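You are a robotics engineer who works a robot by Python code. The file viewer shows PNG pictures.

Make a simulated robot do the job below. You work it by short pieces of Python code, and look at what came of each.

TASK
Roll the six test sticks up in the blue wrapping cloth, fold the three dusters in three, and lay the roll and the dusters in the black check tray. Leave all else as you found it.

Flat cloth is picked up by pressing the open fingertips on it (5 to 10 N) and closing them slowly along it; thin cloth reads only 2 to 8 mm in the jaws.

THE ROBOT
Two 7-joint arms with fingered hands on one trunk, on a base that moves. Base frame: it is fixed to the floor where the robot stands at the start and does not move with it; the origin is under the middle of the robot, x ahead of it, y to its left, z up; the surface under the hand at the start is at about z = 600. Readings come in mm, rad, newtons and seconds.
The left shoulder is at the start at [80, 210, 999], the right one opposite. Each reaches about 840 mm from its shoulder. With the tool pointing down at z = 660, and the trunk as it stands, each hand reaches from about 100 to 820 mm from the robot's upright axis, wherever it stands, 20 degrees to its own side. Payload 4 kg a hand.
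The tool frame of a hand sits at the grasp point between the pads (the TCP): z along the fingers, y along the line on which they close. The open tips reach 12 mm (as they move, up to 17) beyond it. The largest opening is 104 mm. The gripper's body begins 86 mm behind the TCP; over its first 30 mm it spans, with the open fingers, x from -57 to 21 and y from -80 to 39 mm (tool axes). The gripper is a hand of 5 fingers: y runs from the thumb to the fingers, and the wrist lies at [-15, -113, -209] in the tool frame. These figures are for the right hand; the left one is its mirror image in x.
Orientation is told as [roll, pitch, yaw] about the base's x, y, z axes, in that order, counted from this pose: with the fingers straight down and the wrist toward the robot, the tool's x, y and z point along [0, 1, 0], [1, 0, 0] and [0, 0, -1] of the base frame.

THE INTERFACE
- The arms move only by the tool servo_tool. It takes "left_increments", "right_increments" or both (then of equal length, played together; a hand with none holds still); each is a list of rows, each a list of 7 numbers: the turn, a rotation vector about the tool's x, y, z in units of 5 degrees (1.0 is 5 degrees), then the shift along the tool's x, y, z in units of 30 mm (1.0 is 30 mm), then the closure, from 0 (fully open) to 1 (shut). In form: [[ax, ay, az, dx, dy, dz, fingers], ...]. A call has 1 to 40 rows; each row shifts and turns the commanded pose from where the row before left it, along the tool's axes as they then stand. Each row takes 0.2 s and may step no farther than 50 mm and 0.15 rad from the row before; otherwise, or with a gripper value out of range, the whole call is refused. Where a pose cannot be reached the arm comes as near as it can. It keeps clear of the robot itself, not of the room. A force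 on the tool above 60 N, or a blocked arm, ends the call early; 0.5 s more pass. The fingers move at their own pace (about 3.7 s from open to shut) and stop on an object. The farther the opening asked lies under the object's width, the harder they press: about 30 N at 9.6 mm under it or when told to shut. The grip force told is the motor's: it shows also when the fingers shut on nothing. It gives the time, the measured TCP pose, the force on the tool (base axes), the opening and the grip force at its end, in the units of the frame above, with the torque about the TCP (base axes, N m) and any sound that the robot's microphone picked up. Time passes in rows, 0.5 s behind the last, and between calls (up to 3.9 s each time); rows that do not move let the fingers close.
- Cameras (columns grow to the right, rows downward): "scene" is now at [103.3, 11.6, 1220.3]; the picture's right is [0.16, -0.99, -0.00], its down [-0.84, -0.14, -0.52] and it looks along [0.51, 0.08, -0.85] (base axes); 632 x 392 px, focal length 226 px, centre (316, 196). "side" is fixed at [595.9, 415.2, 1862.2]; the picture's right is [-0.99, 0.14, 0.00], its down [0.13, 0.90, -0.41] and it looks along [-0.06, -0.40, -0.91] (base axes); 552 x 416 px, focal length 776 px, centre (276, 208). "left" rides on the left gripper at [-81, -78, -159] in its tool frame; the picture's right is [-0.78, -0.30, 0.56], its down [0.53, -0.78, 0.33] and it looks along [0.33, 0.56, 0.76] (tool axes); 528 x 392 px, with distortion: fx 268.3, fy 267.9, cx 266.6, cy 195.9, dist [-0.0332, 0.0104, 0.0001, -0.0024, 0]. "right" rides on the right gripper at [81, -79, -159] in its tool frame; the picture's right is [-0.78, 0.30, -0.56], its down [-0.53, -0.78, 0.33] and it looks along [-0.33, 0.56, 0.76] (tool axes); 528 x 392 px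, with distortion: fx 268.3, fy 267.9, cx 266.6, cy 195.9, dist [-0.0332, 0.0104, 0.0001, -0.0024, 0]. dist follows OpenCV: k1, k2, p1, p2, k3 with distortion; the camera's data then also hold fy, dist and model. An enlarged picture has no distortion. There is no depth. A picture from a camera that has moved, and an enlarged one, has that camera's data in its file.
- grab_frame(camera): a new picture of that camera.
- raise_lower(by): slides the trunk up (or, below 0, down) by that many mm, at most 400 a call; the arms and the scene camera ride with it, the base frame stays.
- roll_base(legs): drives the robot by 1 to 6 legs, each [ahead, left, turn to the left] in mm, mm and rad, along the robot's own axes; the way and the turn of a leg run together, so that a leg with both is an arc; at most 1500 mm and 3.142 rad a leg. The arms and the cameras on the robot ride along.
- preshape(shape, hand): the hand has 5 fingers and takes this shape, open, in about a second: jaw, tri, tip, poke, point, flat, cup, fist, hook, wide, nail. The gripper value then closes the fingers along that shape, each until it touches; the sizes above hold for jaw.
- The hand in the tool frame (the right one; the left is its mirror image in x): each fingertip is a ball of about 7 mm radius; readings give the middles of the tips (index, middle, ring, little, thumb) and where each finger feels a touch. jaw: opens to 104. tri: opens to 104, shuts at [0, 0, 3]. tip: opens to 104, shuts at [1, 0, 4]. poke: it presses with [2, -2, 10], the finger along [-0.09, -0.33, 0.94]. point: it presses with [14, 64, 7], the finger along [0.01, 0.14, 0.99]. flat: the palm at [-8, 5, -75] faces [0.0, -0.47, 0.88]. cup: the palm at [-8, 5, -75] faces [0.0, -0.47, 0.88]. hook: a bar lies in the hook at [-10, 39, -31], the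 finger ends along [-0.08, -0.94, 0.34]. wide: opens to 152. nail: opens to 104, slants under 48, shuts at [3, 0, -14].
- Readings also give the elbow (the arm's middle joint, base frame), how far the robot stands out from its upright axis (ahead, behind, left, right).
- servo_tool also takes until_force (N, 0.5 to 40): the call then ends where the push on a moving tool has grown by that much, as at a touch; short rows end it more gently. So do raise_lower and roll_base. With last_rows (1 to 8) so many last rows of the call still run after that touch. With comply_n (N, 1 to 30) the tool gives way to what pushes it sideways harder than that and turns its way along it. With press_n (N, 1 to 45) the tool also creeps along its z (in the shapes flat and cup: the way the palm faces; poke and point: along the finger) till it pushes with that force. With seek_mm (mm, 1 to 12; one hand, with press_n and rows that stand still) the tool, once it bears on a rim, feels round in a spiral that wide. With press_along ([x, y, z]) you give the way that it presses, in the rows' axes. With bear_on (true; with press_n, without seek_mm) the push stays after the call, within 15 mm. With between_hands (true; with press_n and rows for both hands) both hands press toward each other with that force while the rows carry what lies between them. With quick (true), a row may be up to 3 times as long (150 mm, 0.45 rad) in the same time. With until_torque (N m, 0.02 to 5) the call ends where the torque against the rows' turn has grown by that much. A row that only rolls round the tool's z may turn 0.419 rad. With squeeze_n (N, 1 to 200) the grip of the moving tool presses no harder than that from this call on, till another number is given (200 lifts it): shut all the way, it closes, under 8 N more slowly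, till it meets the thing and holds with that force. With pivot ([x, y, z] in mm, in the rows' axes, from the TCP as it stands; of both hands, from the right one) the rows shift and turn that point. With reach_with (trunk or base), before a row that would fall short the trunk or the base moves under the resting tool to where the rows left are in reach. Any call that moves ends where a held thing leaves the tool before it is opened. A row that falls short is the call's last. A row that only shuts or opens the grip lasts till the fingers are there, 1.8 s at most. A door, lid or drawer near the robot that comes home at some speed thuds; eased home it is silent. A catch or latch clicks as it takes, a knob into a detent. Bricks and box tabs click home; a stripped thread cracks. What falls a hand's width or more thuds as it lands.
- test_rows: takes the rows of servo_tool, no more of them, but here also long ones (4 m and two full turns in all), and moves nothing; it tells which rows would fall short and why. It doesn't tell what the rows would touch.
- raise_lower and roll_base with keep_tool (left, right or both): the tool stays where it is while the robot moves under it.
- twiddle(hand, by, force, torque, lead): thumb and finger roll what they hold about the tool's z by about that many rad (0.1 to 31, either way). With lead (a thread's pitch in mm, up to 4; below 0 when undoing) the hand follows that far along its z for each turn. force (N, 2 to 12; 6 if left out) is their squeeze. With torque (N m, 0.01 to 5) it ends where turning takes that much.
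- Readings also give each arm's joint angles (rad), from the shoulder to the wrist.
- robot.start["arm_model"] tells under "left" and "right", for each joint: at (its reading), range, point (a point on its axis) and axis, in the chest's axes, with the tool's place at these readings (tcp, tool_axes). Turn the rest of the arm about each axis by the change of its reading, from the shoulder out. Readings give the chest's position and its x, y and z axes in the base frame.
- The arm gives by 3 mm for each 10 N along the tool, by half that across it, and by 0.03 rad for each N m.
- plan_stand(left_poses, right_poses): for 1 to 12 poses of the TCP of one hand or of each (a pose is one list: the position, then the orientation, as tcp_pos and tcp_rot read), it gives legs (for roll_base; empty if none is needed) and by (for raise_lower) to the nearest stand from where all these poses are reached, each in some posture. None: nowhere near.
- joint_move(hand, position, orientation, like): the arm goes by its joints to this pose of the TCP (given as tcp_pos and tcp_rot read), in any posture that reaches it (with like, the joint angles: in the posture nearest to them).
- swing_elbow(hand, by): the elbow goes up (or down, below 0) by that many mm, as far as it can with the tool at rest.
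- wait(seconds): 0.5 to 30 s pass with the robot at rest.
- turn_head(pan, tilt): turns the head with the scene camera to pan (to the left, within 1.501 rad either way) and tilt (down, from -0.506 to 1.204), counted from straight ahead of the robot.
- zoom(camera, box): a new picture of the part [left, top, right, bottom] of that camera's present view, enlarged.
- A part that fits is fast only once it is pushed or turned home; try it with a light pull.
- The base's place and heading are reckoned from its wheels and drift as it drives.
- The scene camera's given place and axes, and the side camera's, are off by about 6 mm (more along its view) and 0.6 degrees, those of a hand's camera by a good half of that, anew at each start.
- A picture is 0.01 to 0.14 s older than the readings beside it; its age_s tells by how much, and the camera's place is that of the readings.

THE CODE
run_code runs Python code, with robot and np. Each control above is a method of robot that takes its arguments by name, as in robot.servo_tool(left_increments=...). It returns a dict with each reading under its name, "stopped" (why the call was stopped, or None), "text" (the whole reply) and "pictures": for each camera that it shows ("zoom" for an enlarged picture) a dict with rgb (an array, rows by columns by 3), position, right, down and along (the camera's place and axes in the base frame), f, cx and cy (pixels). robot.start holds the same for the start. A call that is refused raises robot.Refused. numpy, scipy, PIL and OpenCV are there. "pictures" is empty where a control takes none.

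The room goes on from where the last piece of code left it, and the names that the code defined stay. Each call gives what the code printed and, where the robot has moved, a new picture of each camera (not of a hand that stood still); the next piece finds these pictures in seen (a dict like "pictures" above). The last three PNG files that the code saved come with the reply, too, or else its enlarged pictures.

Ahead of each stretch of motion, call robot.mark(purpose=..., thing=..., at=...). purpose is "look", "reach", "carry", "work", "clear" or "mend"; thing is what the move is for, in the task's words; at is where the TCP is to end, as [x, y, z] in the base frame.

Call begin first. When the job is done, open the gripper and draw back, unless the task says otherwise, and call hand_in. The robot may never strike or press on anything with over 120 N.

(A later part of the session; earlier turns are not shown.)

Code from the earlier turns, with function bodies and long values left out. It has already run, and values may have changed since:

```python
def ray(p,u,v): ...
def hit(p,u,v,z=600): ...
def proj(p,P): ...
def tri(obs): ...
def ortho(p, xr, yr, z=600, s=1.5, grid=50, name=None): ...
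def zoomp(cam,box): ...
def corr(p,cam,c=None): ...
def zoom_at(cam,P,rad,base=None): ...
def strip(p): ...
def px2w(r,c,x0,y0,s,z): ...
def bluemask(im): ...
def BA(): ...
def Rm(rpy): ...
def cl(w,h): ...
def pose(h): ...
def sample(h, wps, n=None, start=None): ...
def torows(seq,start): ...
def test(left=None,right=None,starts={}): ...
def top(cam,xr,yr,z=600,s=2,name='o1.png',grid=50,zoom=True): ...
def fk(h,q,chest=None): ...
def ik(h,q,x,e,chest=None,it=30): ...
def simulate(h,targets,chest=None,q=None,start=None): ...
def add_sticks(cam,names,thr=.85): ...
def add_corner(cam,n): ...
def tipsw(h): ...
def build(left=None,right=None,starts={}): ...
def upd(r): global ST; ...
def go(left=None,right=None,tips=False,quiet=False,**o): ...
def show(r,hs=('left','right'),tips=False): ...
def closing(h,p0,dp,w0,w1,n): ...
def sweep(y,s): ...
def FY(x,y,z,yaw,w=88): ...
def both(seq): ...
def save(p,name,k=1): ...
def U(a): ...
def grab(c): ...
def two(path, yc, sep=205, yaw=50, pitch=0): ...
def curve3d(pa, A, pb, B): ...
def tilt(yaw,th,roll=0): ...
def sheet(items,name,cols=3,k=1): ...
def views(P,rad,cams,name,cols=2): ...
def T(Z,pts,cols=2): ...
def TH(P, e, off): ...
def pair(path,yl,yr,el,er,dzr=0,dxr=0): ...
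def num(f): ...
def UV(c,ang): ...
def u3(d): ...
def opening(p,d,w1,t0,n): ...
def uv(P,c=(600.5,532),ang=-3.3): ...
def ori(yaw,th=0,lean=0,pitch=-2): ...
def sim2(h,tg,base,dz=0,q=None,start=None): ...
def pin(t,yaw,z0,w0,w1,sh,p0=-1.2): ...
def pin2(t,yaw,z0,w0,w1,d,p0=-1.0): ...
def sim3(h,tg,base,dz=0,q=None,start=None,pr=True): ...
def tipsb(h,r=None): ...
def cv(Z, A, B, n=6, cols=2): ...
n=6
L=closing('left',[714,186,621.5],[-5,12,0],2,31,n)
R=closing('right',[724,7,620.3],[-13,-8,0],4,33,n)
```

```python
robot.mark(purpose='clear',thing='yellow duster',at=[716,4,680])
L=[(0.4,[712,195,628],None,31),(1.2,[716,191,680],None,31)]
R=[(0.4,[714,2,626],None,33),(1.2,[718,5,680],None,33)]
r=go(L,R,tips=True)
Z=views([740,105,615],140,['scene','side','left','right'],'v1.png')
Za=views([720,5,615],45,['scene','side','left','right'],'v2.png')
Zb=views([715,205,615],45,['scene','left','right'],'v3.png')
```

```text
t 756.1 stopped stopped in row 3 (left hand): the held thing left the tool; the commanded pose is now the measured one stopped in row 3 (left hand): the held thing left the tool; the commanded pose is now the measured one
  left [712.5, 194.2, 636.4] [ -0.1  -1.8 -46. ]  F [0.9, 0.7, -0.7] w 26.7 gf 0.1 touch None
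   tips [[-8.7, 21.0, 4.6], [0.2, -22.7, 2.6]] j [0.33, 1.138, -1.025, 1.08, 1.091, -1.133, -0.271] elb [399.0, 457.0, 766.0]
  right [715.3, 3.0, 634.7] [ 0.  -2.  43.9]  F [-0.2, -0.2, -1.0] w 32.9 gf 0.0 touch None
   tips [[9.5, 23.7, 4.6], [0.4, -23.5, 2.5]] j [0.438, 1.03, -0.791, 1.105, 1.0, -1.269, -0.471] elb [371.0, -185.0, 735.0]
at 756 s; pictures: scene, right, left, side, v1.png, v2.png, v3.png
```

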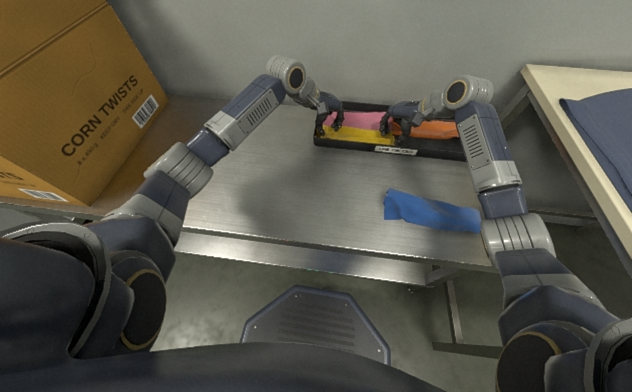

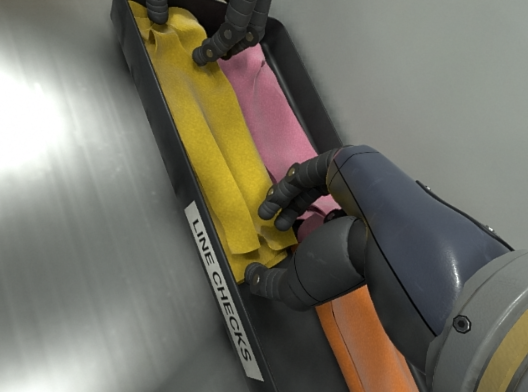

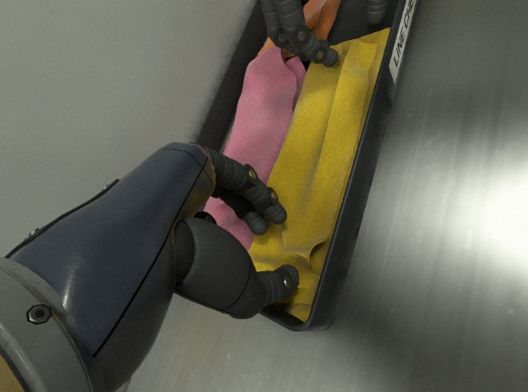

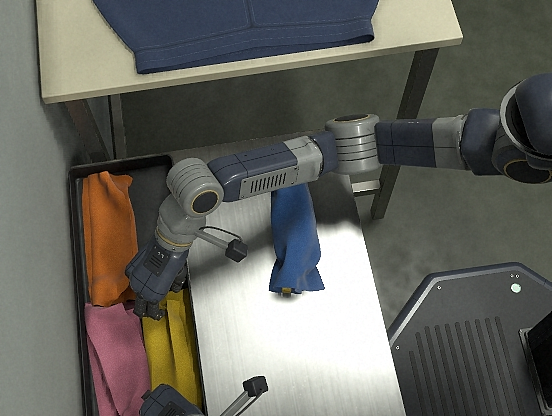

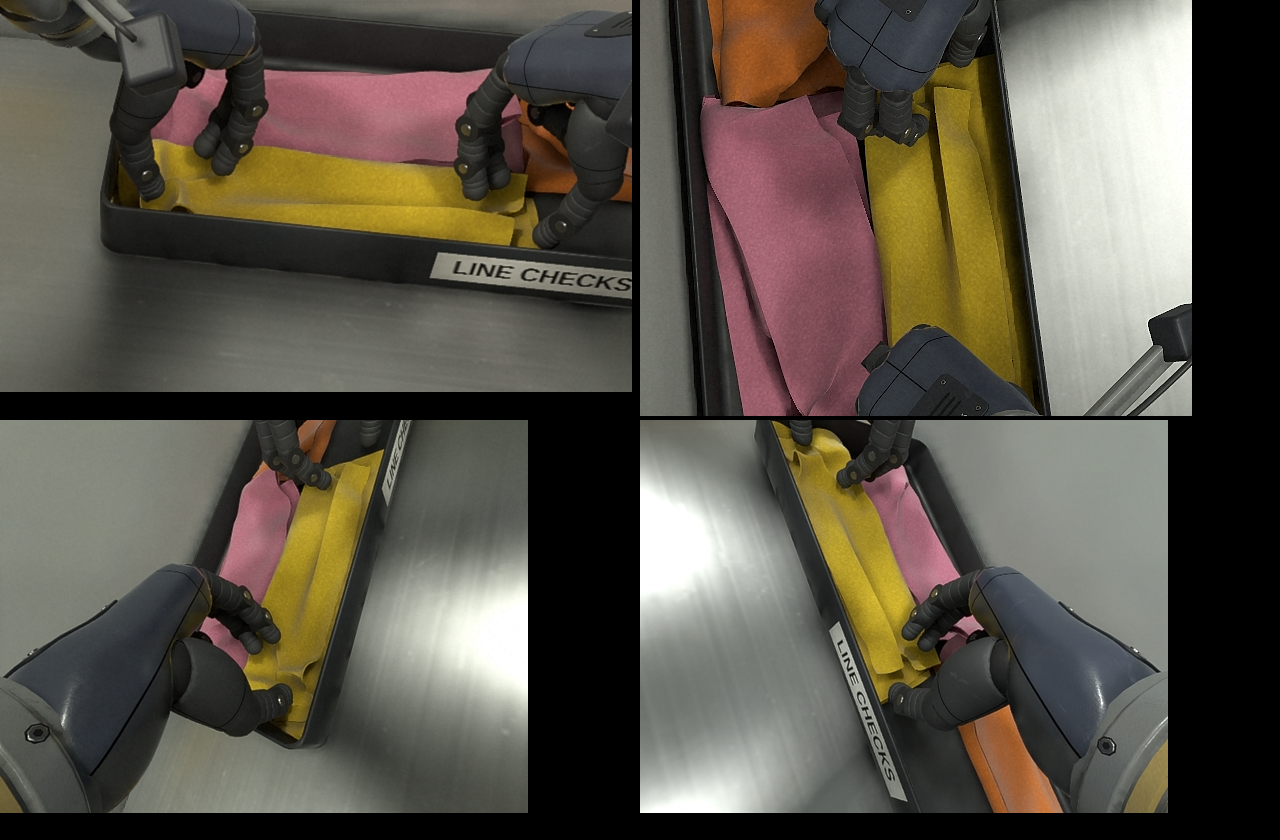

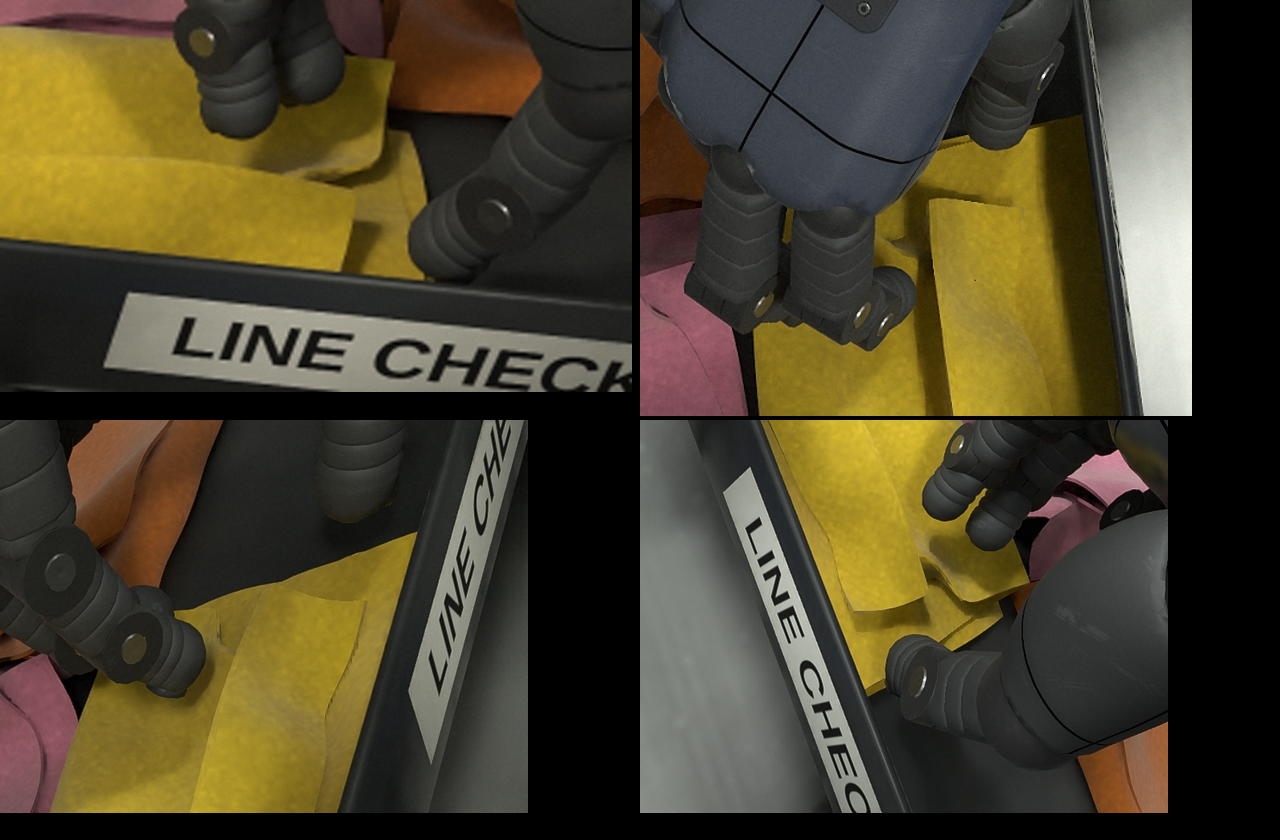

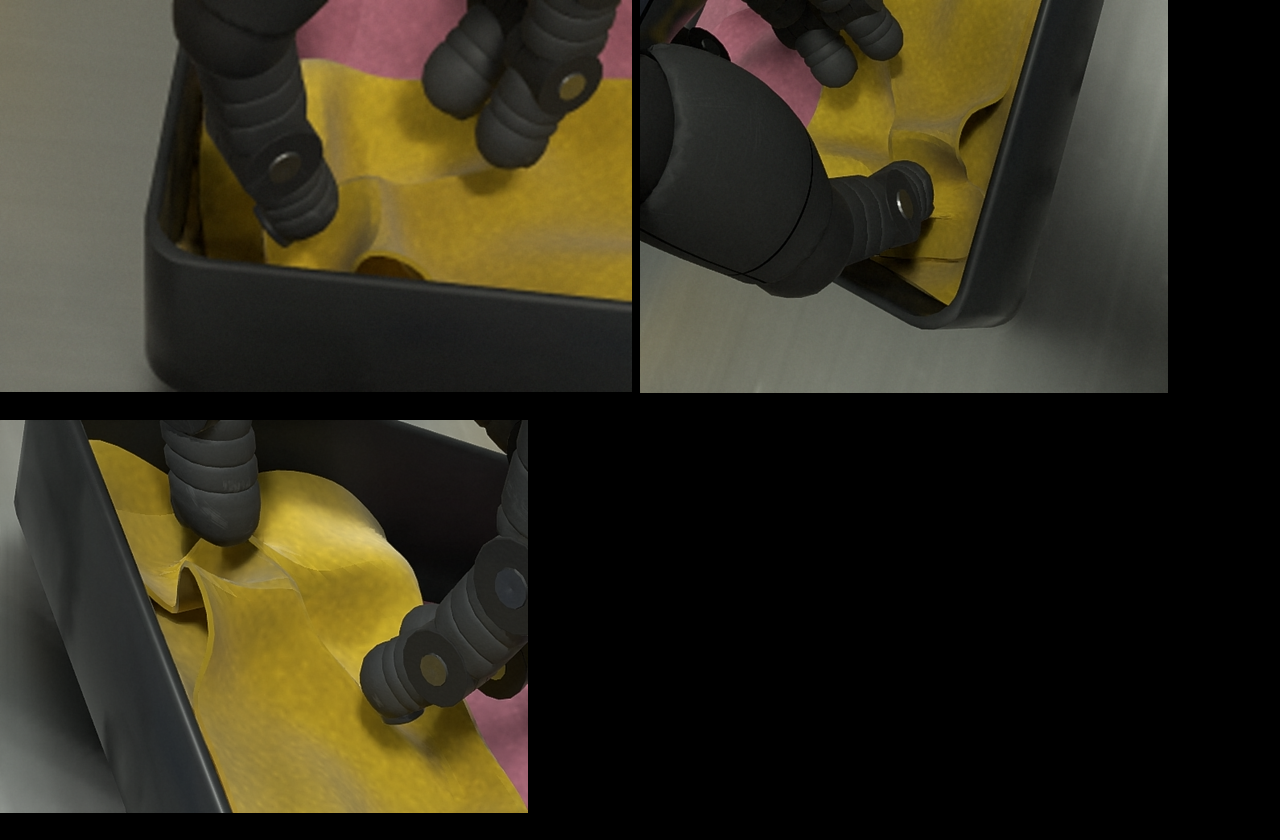

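```python
CMD={'left':None,'right':None}
robot.mark(purpose='reach',thing='pink duster',at=[778,5,675])
L=[(0.6,[716,190,672],None,26),(1.6,[745,185,690],ori(-35,-8),20)]
R=[(0.6,[722,4,668],None,26),(1.6,[780,0,678],ori(25,-10),14)]
r=go(L,R,tips=True)
Za=views([800,5,620],55,['scene','side','left','right'],'v1.png')
Zb=views([790,195,615],60,['scene','left','right'],'v2.png')
q=top('side',(650,880),(-280,190),z=637,s=2,name='o1.png',grid=50)
```

```text
t 758.2 stopped None
  left [745.0, 185.2, 690.3] [  4.6  -8.8 -35.6] err [0.  0.2 0.3] F [-0.1, 0.2, 1.2] w 19.7 gf 0.1 touch None
   tips [[-9.2, 17.0, 3.8], [0.2, -20.0, 3.1]] j [0.3, 1.196, -1.014, 1.154, 0.878, -1.077, 0.016] elb [408.0, 452.0, 782.0]
  right [780.4, 0.7, 678.0] [ -4.1 -11.   25.4] err [0.4 0.7 0. ] F [-3.1, -0.3, -0.1] w 15.4 gf 0.1 touch None
   tips [[9.1, 14.5, 3.9], [-0.3, -14.3, 2.6]] j [0.368, 1.075, -0.768, 1.096, 0.721, -1.08, -0.11] elb [385.0, -171.0, 746.0]
at 758 s; pictures: scene, right, left, side, v1.png, v2.png, o1.png
```

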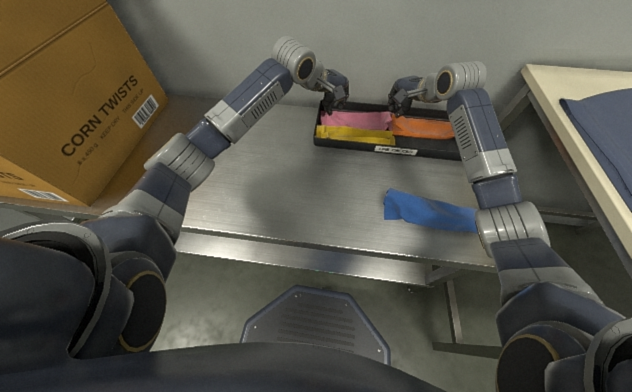

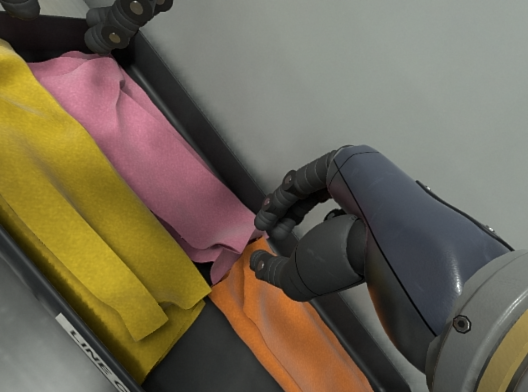

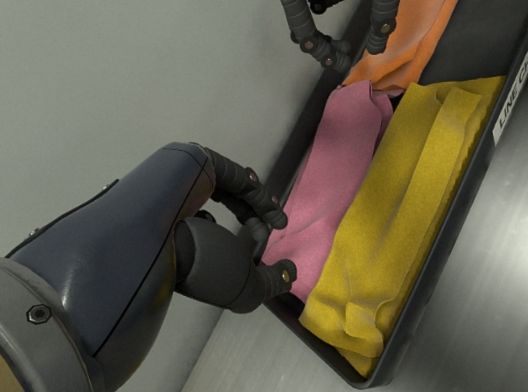

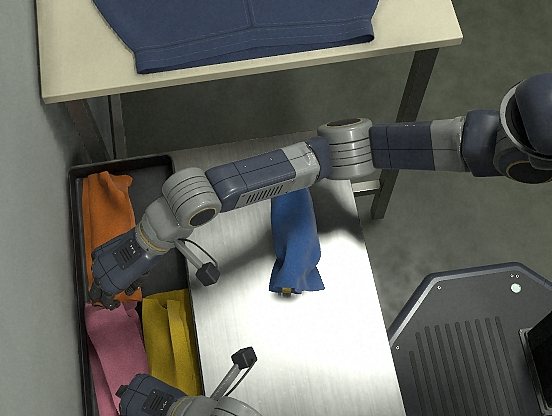

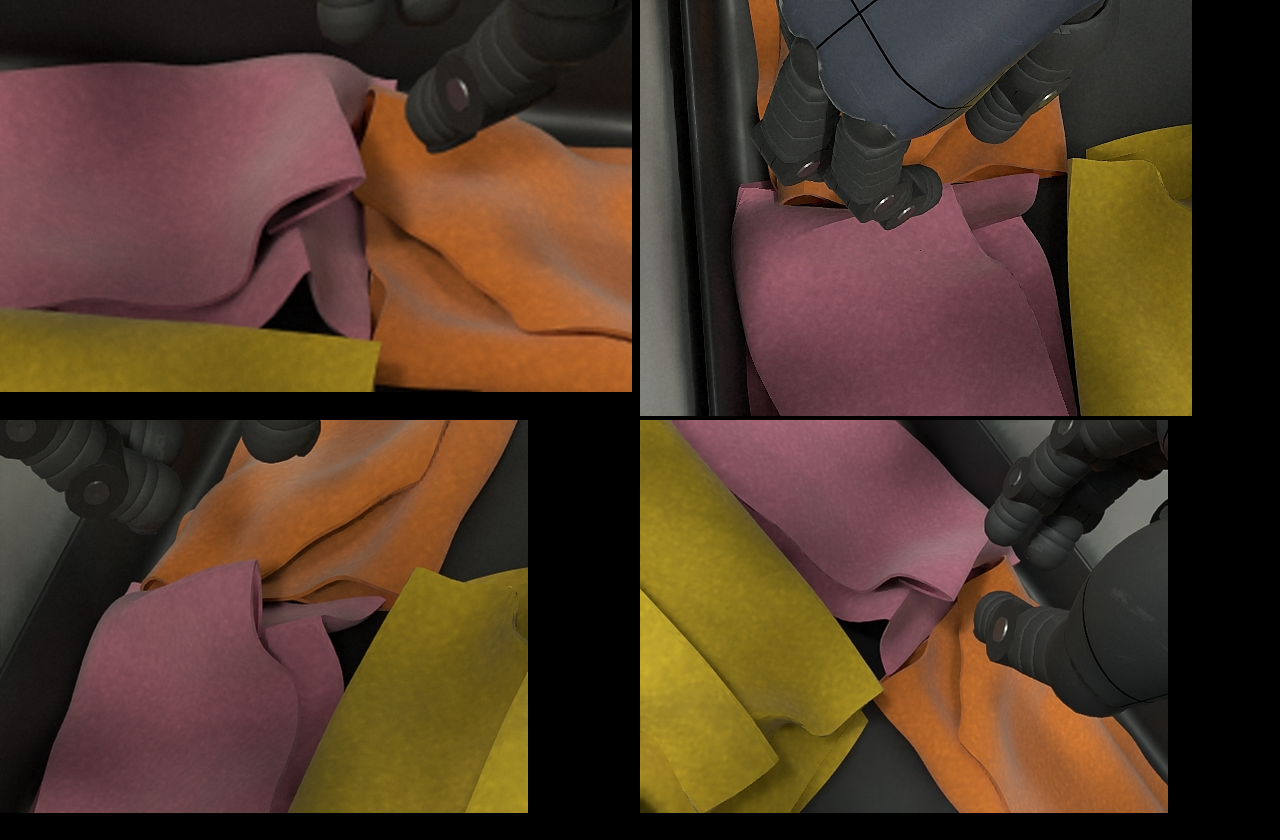

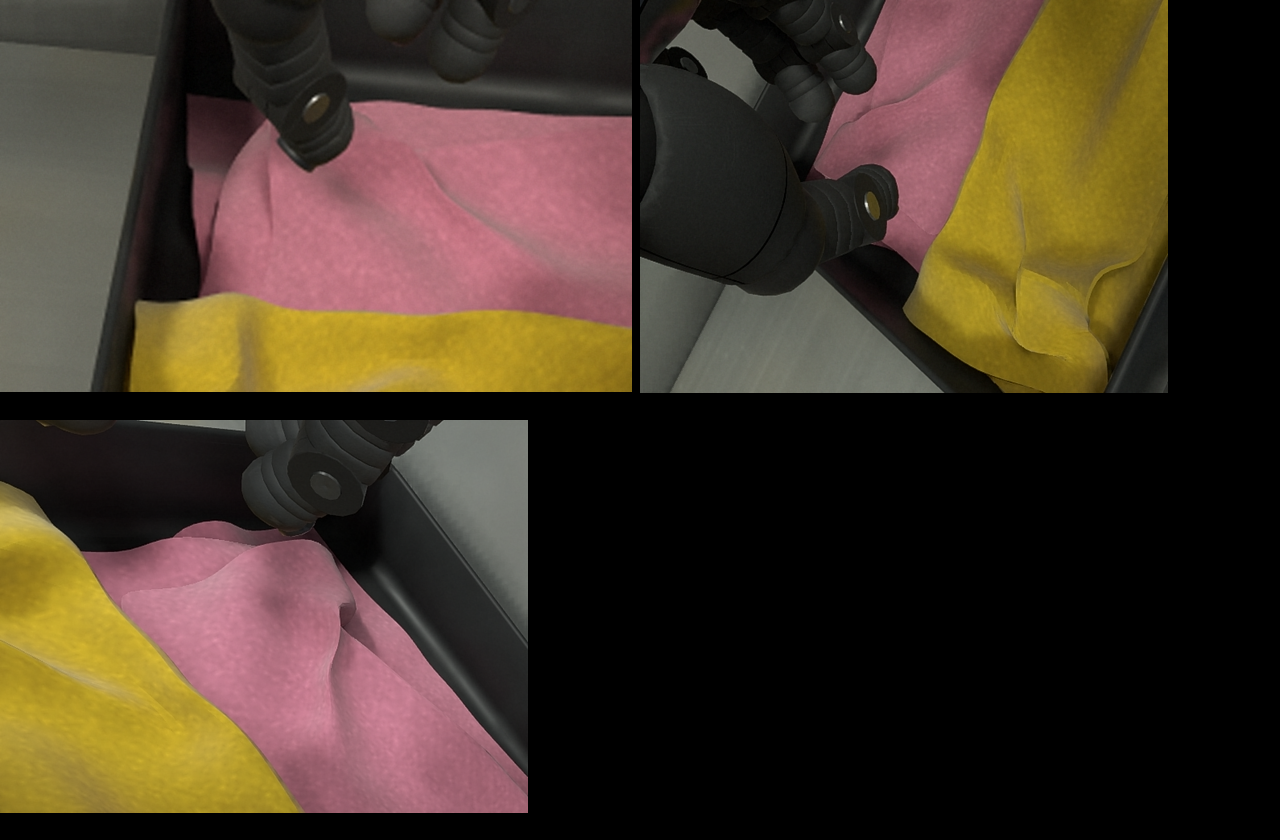

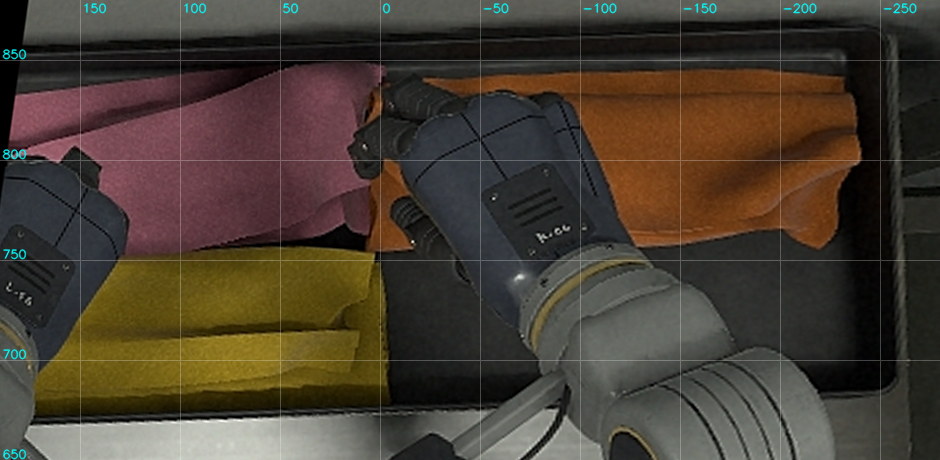

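```python
print('pink R corner'); T(Za,[(364,180),(951,184),(255,560),(952,600)])
print('pink R tunnel'); T(Za,[(307,272),(1020,217),(325,616),(888,620)])
print('pink near corner'); T(Za,[(368,336),(1037,174),(386,598),(888,676)])
print('pink far corner'); T(Za,[(396,81),(738,188),(131,583),(1019,566)])
print('yellow far R'); T(Za,[(380,342),(1070,158),(415,567),(884,691)])
print('pink L bulge'); 
for z in (620,630,640): print(z,hit(Zb[2],305,541-420,z).round(1),hit(Zb[0],280,118,z).round(1))
T(Zb,[(283,120),(305,541)])
T(Zb,[(422,158),(862,115),(341,608)])
Zy=views([720,215,615],45,['scene','left','right'],'v3.png')
```

```text
pink R corner
[787.1   1.4 636.3] [1.3 3.6 1.6 0.9]
pink R tunnel
[769.6   9.9 623.8] [0.7 3.6 2.4 0.9]
pink near corner
[765.7  -6.7 610.4] [1.5 3.6 1.9 1.1]
pink far corner
[851.9 -14.5 612.3] [0.8 4.1 1.7 2. ]
yellow far R
[754.8  -6.9 620. ] [0.7 3.5 1.9 1.1]
pink L bulge
620 [812.9 215.8 620. ] [809.9 209.5 620. ]
630 [803.9 206.7 630. ] [797.4 208.4 630. ]
640 [795.  197.6 640. ] [784.8 207.2 640. ]
[805.4 208.8 625.6] [2. 2.]
[795.3 178.  630.2] [5.8 3.2 3.1]
at 758 s; pictures: v3.png
```

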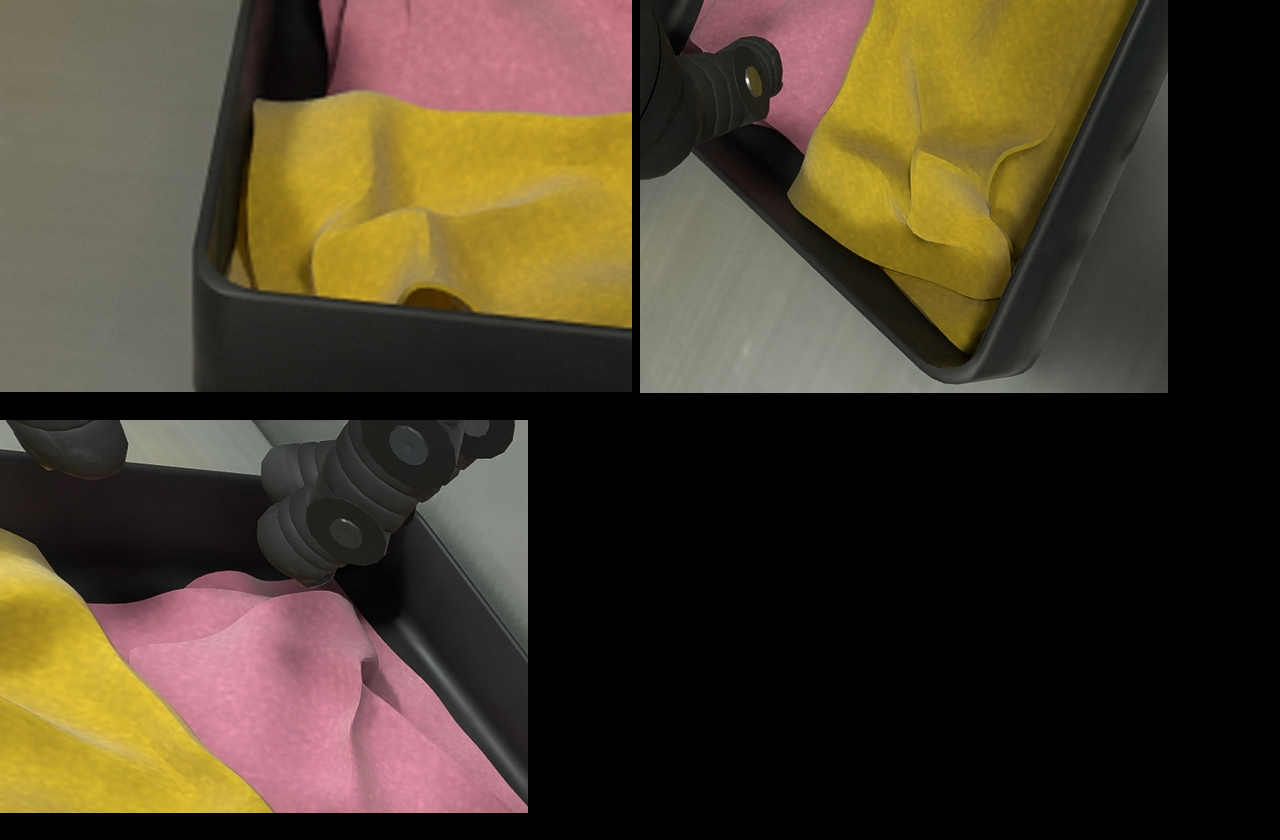

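```python
robot.mark(purpose='work',thing='pink duster',at=[798,8,622])
oL=ori(-30,-8); oR=ori(20,-7)
L=[(1.0,[799,198,655],oL,15),(1.8,[799,198,625],oL,15),(2.2,[799,198,621],oL,15)]
R=[(1.0,[799,9,657],oR,15),(1.8,[799,8,626],oR,15),(2.2,[799,8,621.5],oR,15)]
t=test(L,R,CMD)
r=go(L,R,tips=True)
Za=views([800,5,620],55,['scene','side','left','right'],'v1.png')
```

```text
every row is in reach
left fingertips at the last pose, as now bent (base frame): [[810.0, 182.0, 619.0], [819.0, 197.0, 621.0], [796.0, 224.0, 676.0], [799.0, 235.0, 683.0], [783.0, 208.0, 615.0]]
right fingertips at the last pose, as now bent (base frame): [[810.0, 21.0, 619.0], [816.0, 4.0, 620.0], [792.0, -19.0, 677.0], [794.0, -29.0, 683.0], [787.0, 3.0, 616.0]]
t 760.9 stopped None
  left [799.1, 198.0, 621.6] [  4.2  -8.7 -30.5] err [0.1 0.  0.6] F [1.6, -0.9, 2.7] w 14.6 gf 0.1 touch None
   tips [[-8.6, 14.7, 5.8], [0.2, -15.1, 2.9]] j [0.187, 1.171, -1.007, 0.812, 0.871, -0.855, -0.066] elb [415.0, 421.0, 775.0]
  right [799.1, 8.2, 621.5] [-2.6 -8.6 20.1] err [0.1 0.2 0. ] F [-0.4, -0.1, 3.2] w 16.5 gf 0.0 touch None
   tips [[9.3, 15.3, 3.1], [0.4, -15.1, 2.3]] j [0.29, 1.063, -0.801, 0.913, 0.668, -0.956, -0.031] elb [391.0, -152.0, 744.0]
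at 761 s; pictures: scene, right, left, side, v1.png
```

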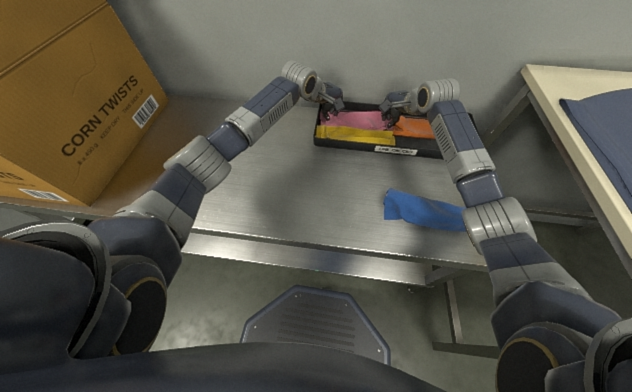

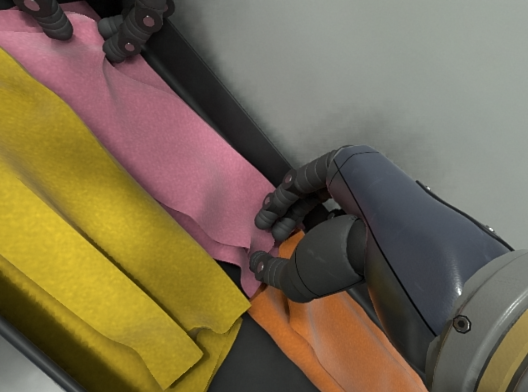

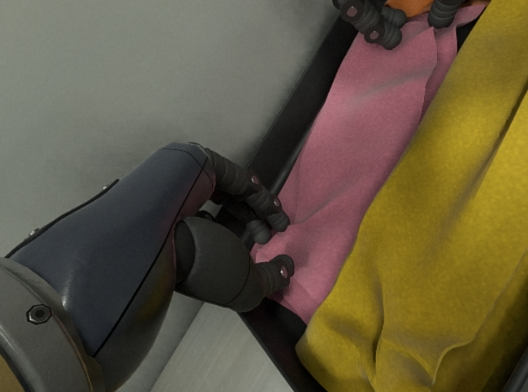

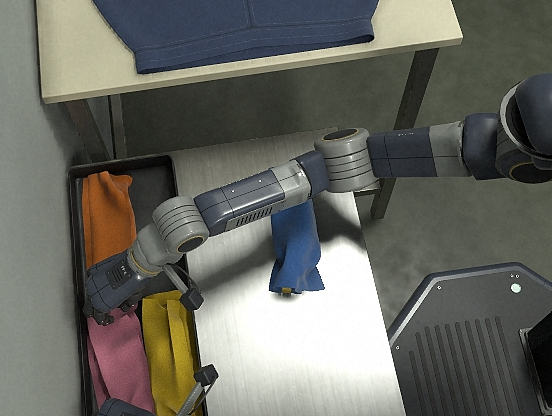

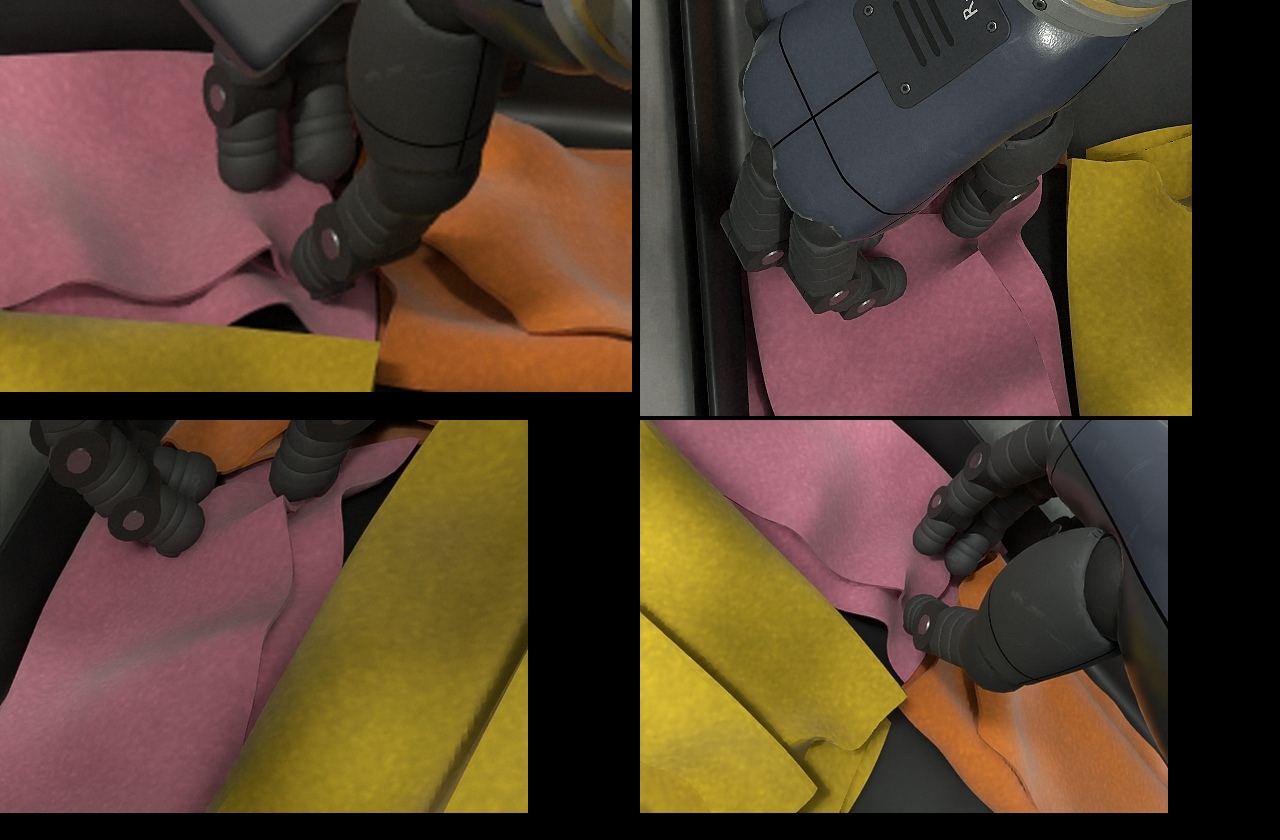

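```python
q=top('side',(400,580),(-260,60),z=615,s=3,name='o1.png',grid=25)
gR=[10,-2,0]; gL=[-10,-2,0]
for base,dz in (((74,140),0),((74,140),95),((74,140),160),((30,140),95),((40,110),95)):
    print(base,dz)
    sim3('right',[([790,8,690],ori(20,-7)),([620,-60,720],ori(10,0)),([483,-175,680],gR),([483,-175,615],gR),([483,-175,720],gR),([790,-200,715],ori(0,-20,0)),([720,-200,620],ori(0,0,0)),([720,-200,700],ori(0,0,0))],base,dz)
    sim3('left',[([790,190,690],ori(-30,-8)),([483,-20,680],gL),([483,-20,615],gL),([790,-45,715],ori(0,-20,-15)),([720,-45,620],ori(0,0,-15))],base,dz)
```

```text
1.61  0.32 -1.81  1.48]
l [483. -20. 615.] [-10  -2   0] err 0.000 elb [387. 315. 719.] ymin 300 wr [362.  31. 814.] q [-0.24  0.94 -1.22  1.57  0.22 -1.67  1.52]
l [790. -45. 715.] [-15. -22.   1.] err 0.000 elb [428. 260. 829.] ymin 260 wr [610.  22. 856.] q [-0.39  1.36 -1.07  0.54  0.27 -0.83  1.2 ]
l [720. -45. 620.] [-15.  -2.   0.] err 0.000 elb [418. 261. 796.] ymin 260 wr [599.  23. 814.] q [-0.39  1.25 -0.99  0.58  0.49 -0.99  1.09]
(74, 140) 95
r [790.   8. 690.] [-2. -9. 20.] err 0.000 elb [ 382. -153.  824.] ymin -153 wr [657. -47. 880.] q [ 0.3   1.   -0.81  0.92  0.65 -0.91 -0.04]
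r [620. -60. 720.] [-0. -2. 10.] err 0.000 elb [ 276. -197.  756.] ymin -197 wr [504. -96. 925.] q [ 0.72  0.69 -0.88  1.72  0.48 -1.44  0.17]
r [ 483. -175.  680.] [10 -2  0] err 0.000 elb [ 148. -116.  700.] ymin -196 wr [ 362. -226.  879.] q [ 1.35  0.21 -0.78  2.    0.6  -1.57 -0.3 ]
r [ 483. -175.  615.] [10 -2  0] err 0.000 elb [137. -66. 696.] ymin -112 wr [ 362. -226.  814.] q [ 1.4   0.04 -0.77  1.88  0.53 -1.42 -0.52]
r [ 483. -175.  720.] [10 -2  0] err 0.000 elb [ 160. -153.  709.] ymin -153 wr [ 362. -226.  919.] q [ 1.31  0.34 -0.76  2.06  0.68 -1.67 -0.17]
r [ 790. -200.  715.] [  0. -22.   0.] err 0.000 elb [ 315. -214.  792.] ymin -217 wr [ 606. -215.  866.] q [ 0.67  0.87 -0.73  1.07  0.59 -0.73 -0.06]
r [ 720. -200.  620.] [ 0. -2.  0.] err 0.000 elb [ 302. -213.  781.] ymin -214 wr [ 599. -215.  825.] q [ 0.7   0.82 -0.79  1.03  0.58 -0.98 -0.05]
r [ 720. -200.  700.] [ 0. -2.  0.] err 0.000 elb [ 316. -228.  804.] ymin -228 wr [ 599. -215.  905.] q [ 0.72  0.92 -0.76  1.16  0.61 -1.18  0.01]
l [790. 190. 690.] [  4.  -9. -30.] err 0.000 elb [409. 418. 855.] ymin 418 wr [665. 263. 880.] q [ 0.18  1.12 -1.03  0.82  0.84 -0.81 -0.04]
l [483. -20. 680.] [-10  -2   0] err 0.000 elb [356. 315. 780.] ymin 315 wr [362.  31. 879.] q [-0.28  0.79 -1.12  1.54  0.07 -1.61  1.44]
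l [483. -20. 615.] [-10  -2   0] err 0.000 elb [336. 326. 761.] ymin 316 wr [362.  31. 814.] q [-0.25  0.69 -1.19  1.43 -0.02 -1.45  1.49]
l [790. -45. 715.] [-15. -22.   1.] err 0.000 elb [409. 244. 887.] ymin 244 wr [610.  22. 856.] q [-0.47  1.23 -1.03  0.36  0.08 -0.63  1.33]
l [720. -45. 620.] [-15.  -2.   0.] err 0.000 elb [394. 237. 863.] ymin 237 wr [599.  23. 814.] q [-0.51  1.15 -0.9   0.32  0.38 -0.74  1.08]
(74, 140) 160
r [790.   8. 690.] [-2. -9. 20.] err 0.000 elb [ 372. -143.  872.] ymin -152 wr [657. -47. 880.] q [ 0.27  0.94 -0.83  0.79  0.66 -0.75 -0.09]
r [620. -60. 720.] [-0. -2. 10.] err 0.000 elb [ 243. -174.  796.] ymin -177 wr [504. -96. 925.] q [ 0.75  0.53 -0.91  1.65  0.39 -1.28  0.08]
r [ 483. -175.  680.] [10 -2  0] err 0.000 elb [137. -66. 761.] ymin -171 wr [ 362. -226.  879.] q [ 1.36  0.04 -0.73  1.88  0.53 -1.42 -0.52]
r [ 483. -175.  615.] [10 -2  0] err 0.000 elb [133. -39. 763.] ymin -63 wr [ 362. -226.  814.] q [ 1.38 -0.05 -0.7   1.72  0.53 -1.25 -0.69]
r [ 483. -175.  720.] [10 -2  0] err 0.000 elb [144. -93. 762.] ymin -93 wr [ 362. -226.  919.] q [ 1.33  0.13 -0.74  1.96  0.56 -1.52 -0.39]
r [ 790. -200.  715.] [  0. -22.   0.] err 0.000 elb [ 307. -202.  843.] ymin -203 wr [ 606. -215.  866.] q [ 0.65  0.81 -0.74  0.94  0.63 -0.57 -0.14]
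r [ 720. -200.  620.] [ 0. -2.  0.] err 0.000 elb [ 299. -200.  836.] ymin -202 wr [ 599. -215.  825.] q [ 0.66  0.77 -0.79  0.87  0.6  -0.8  -0.12]
r [ 720. -200.  700.] [ 0. -2.  0.] err 0.000 elb [ 304. -215.  849.] ymin -215 wr [ 599. -215.  905.] q [ 0.71  0.83 -0.78  1.06  0.58 -1.02 -0.04]
l [790. 190. 690.] [  4.  -9. -30.] err 0.000 elb [401. 404. 901.] ymin 404 wr [665. 263. 880.] q [ 0.13  1.04 -1.03  0.68  0.86 -0.65 -0.12]
l [483. -20. 680.] [-10  -2   0] err 0.000 elb [321. 322. 816.] ymin 322 wr [362.  31. 879.] q [-0.29  0.64 -1.1   1.43 -0.07 -1.45  1.44]
l [483. -20. 615.] [-10  -2   0] err 0.000 elb [306. 326. 805.] ymin 322 wr [362.  31. 814.] q [-0.29  0.57 -1.14  1.28 -0.14 -1.27  1.51]
l [790. -45. 715.] [-15. -22.   1.] err 0.011 elb [390. 213. 944.] ymin 213 wr [607.  25. 857.] q [-0.59  1.2  -1.02  0.07 -0.05 -0.42  1.51]
l [720. -45. 620.] [-15.  -2.   0.] err 0.035 elb [383. 217. 928.] ymin 213 wr [591.  29. 817.] q [-0.6   1.14 -1.17  0.07  0.65 -0.51  1.11]
(30, 140) 95
r [790.   8. 690.] [-2. -9. 20.] err 0.000 elb [ 368. -126.  859.] ymin -151 wr [657. -47. 880.] q [ 0.17  1.14 -0.76  0.59  0.76 -0.8  -0.17]
r [620. -60. 720.] [-0. -2. 10.] err 0.000 elb [ 264. -201.  778.] ymin -201 wr [504. -96. 925.] q [ 0.64  0.8  -0.86  1.54  0.53 -1.36  0.18]
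r [ 483. -175.  680.] [10 -2  0] err 0.000 elb [ 124. -156.  710.] ymin -203 wr [ 362. -226.  879.] q [ 1.23  0.35 -0.8   1.87  0.62 -1.48 -0.18]
r [ 483. -175.  615.] [10 -2  0] err 0.000 elb [ 107. -116.  700.] ymin -153 wr [ 362. -226.  814.] q [ 1.28  0.21 -0.82  1.76  0.56 -1.32 -0.35]
r [ 483. -175.  720.] [10 -2  0] err 0.000 elb [ 140. -184.  722.] ymin -184 wr [ 362. -226.  919.] q [ 1.19  0.46 -0.77  1.92  0.68 -1.57 -0.07]
r [ 790. -200.  715.] [  0. -22.   0.] err 0.000 elb [ 309. -206.  823.] ymin -220 wr [ 606. -215.  866.] q [ 0.55  1.01 -0.7   0.8   0.68 -0.63 -0.11]
r [ 720. -200.  620.] [ 0. -2.  0.] err 0.000 elb [ 299. -206.  812.] ymin -207 wr [ 599. -215.  825.] q [ 0.57  0.96 -0.76  0.76  0.66 -0.88 -0.09]
r [ 720. -200.  700.] [ 0. -2.  0.] err 0.000 elb [ 307. -220.  833.] ymin -220 wr [ 599. -215.  905.] q [ 0.6   1.04 -0.75  0.91  0.66 -1.08 -0.03]
l [790. 190. 690.] [  4.  -9. -30.] err 0.000 elb [386. 375. 886.] ymin 375 wr [665. 263. 880.] q [ 0.02  1.24 -0.94  0.44  1.01 -0.71 -0.29]
l [483. -20. 680.] [-10  -2   0] err 0.000 elb [330. 319. 798.] ymin 319 wr [362.  31. 879.] q [-0.24  0.88 -1.14  1.43  0.15 -1.51  1.41]
l [483. -20. 615.] [-10  -2   0] err 0.000 elb [312. 325. 778.] ymin 319 wr [362.  31. 814.] q [-0.23  0.78 -1.2   1.32  0.07 -1.35  1.46]
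l [790. -45. 715.] [-15. -22.   1.] err 0.086 elb [380. 241. 936.] ymin 232 wr [588.  39. 858.] q [-0.46  1.36 -1.77  0.24  0.73 -0.48  1.45]
l [720. -45. 620.] [-15.  -2.   0.] err 0.089 elb [375. 229. 938.] ymin 222 wr [575.  40. 817.] q [-0.49  1.33 -2.22  0.24  1.64 -0.53  1.15]
(40, 110) 95
r [790.   8. 690.] [-2. -9. 20.] err 0.000 elb [ 376. -149.  852.] ymin -181 wr [657. -47. 880.] q [ 0.15  1.12 -0.79  0.66  0.69 -0.82 -0.06]
r [620. -60. 720.] [-0. -2. 10.] err 0.000 elb [ 276. -221.  774.] ymin -221 wr [504. -96. 925.] q [ 0.59  0.78 -0.87  1.58  0.47 -1.39  0.25]
r [ 483. -175.  680.] [10 -2  0] err 0.000 elb [ 127. -164.  704.] ymin -223 wr [ 362. -226.  879.] q [ 1.21  0.27 -0.83  1.96  0.54 -1.5  -0.14]
r [ 483. -175.  615.] [10 -2  0] err 0.000 elb [ 108. -117.  697.] ymin -160 wr [ 362. -226.  814.] q [ 1.27  0.1  -0.84  1.84  0.48 -1.33 -0.33]
r [ 483. -175.  720.] [10 -2  0] err 0.000 elb [ 144. -197.  715.] ymin -197 wr [ 362. -226.  919.] q [ 1.17  0.4  -0.8   2.01  0.61 -1.59 -0.02]
r [ 790. -200.  715.] [  0. -22.   0.] err 0.000 elb [ 311. -232.  811.] ymin -242 wr [ 606. -215.  866.] q [ 0.55  0.95 -0.74  0.92  0.56 -0.67  0.03]
r [ 720. -200.  620.] [ 0. -2.  0.] err 0.000 elb [ 300. -230.  799.] ymin -232 wr [ 599. -215.  825.] q [ 0.57  0.9  -0.79  0.89  0.58 -0.92  0.02]
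r [ 720. -200.  700.] [ 0. -2.  0.] err 0.000 elb [ 312. -244.  822.] ymin -244 wr [ 599. -215.  905.] q [ 0.59  1.   -0.77  1.02  0.6  -1.12  0.07]
l [790. 190. 690.] [  4.  -9. -30.] err 0.000 elb [387. 376. 873.] ymin 376 wr [665. 263. 880.] q [ 0.13  1.19 -0.96  0.58  0.99 -0.75 -0.27]
l [483. -20. 680.] [-10  -2   0] err 0.000 elb [326. 313. 780.] ymin 313 wr [362.  31. 879.] q [-0.14  0.79 -1.15  1.56  0.11 -1.55  1.36]
l [483. -20. 615.] [-10  -2   0] err 0.000 elb [304. 321. 761.] ymin 313 wr [362.  31. 814.] q [-0.11  0.69 -1.22  1.45  0.02 -1.38  1.41]
l [790. -45. 715.] [-15. -22.   1.] err 0.000 elb [379. 209. 902.] ymin 209 wr [610.  22. 856.] q [-0.47  1.29 -1.01  0.17  0.19 -0.49  1.21]
l [720. -45. 620.] [-15.  -2.   0.] err 0.000 elb [366. 200. 881.] ymin 200 wr [599.  23. 814.] q [-0.51  1.22 -0.83  0.11  0.48 -0.63  0.9 ]
at 761 s; pictures: o1.png
```

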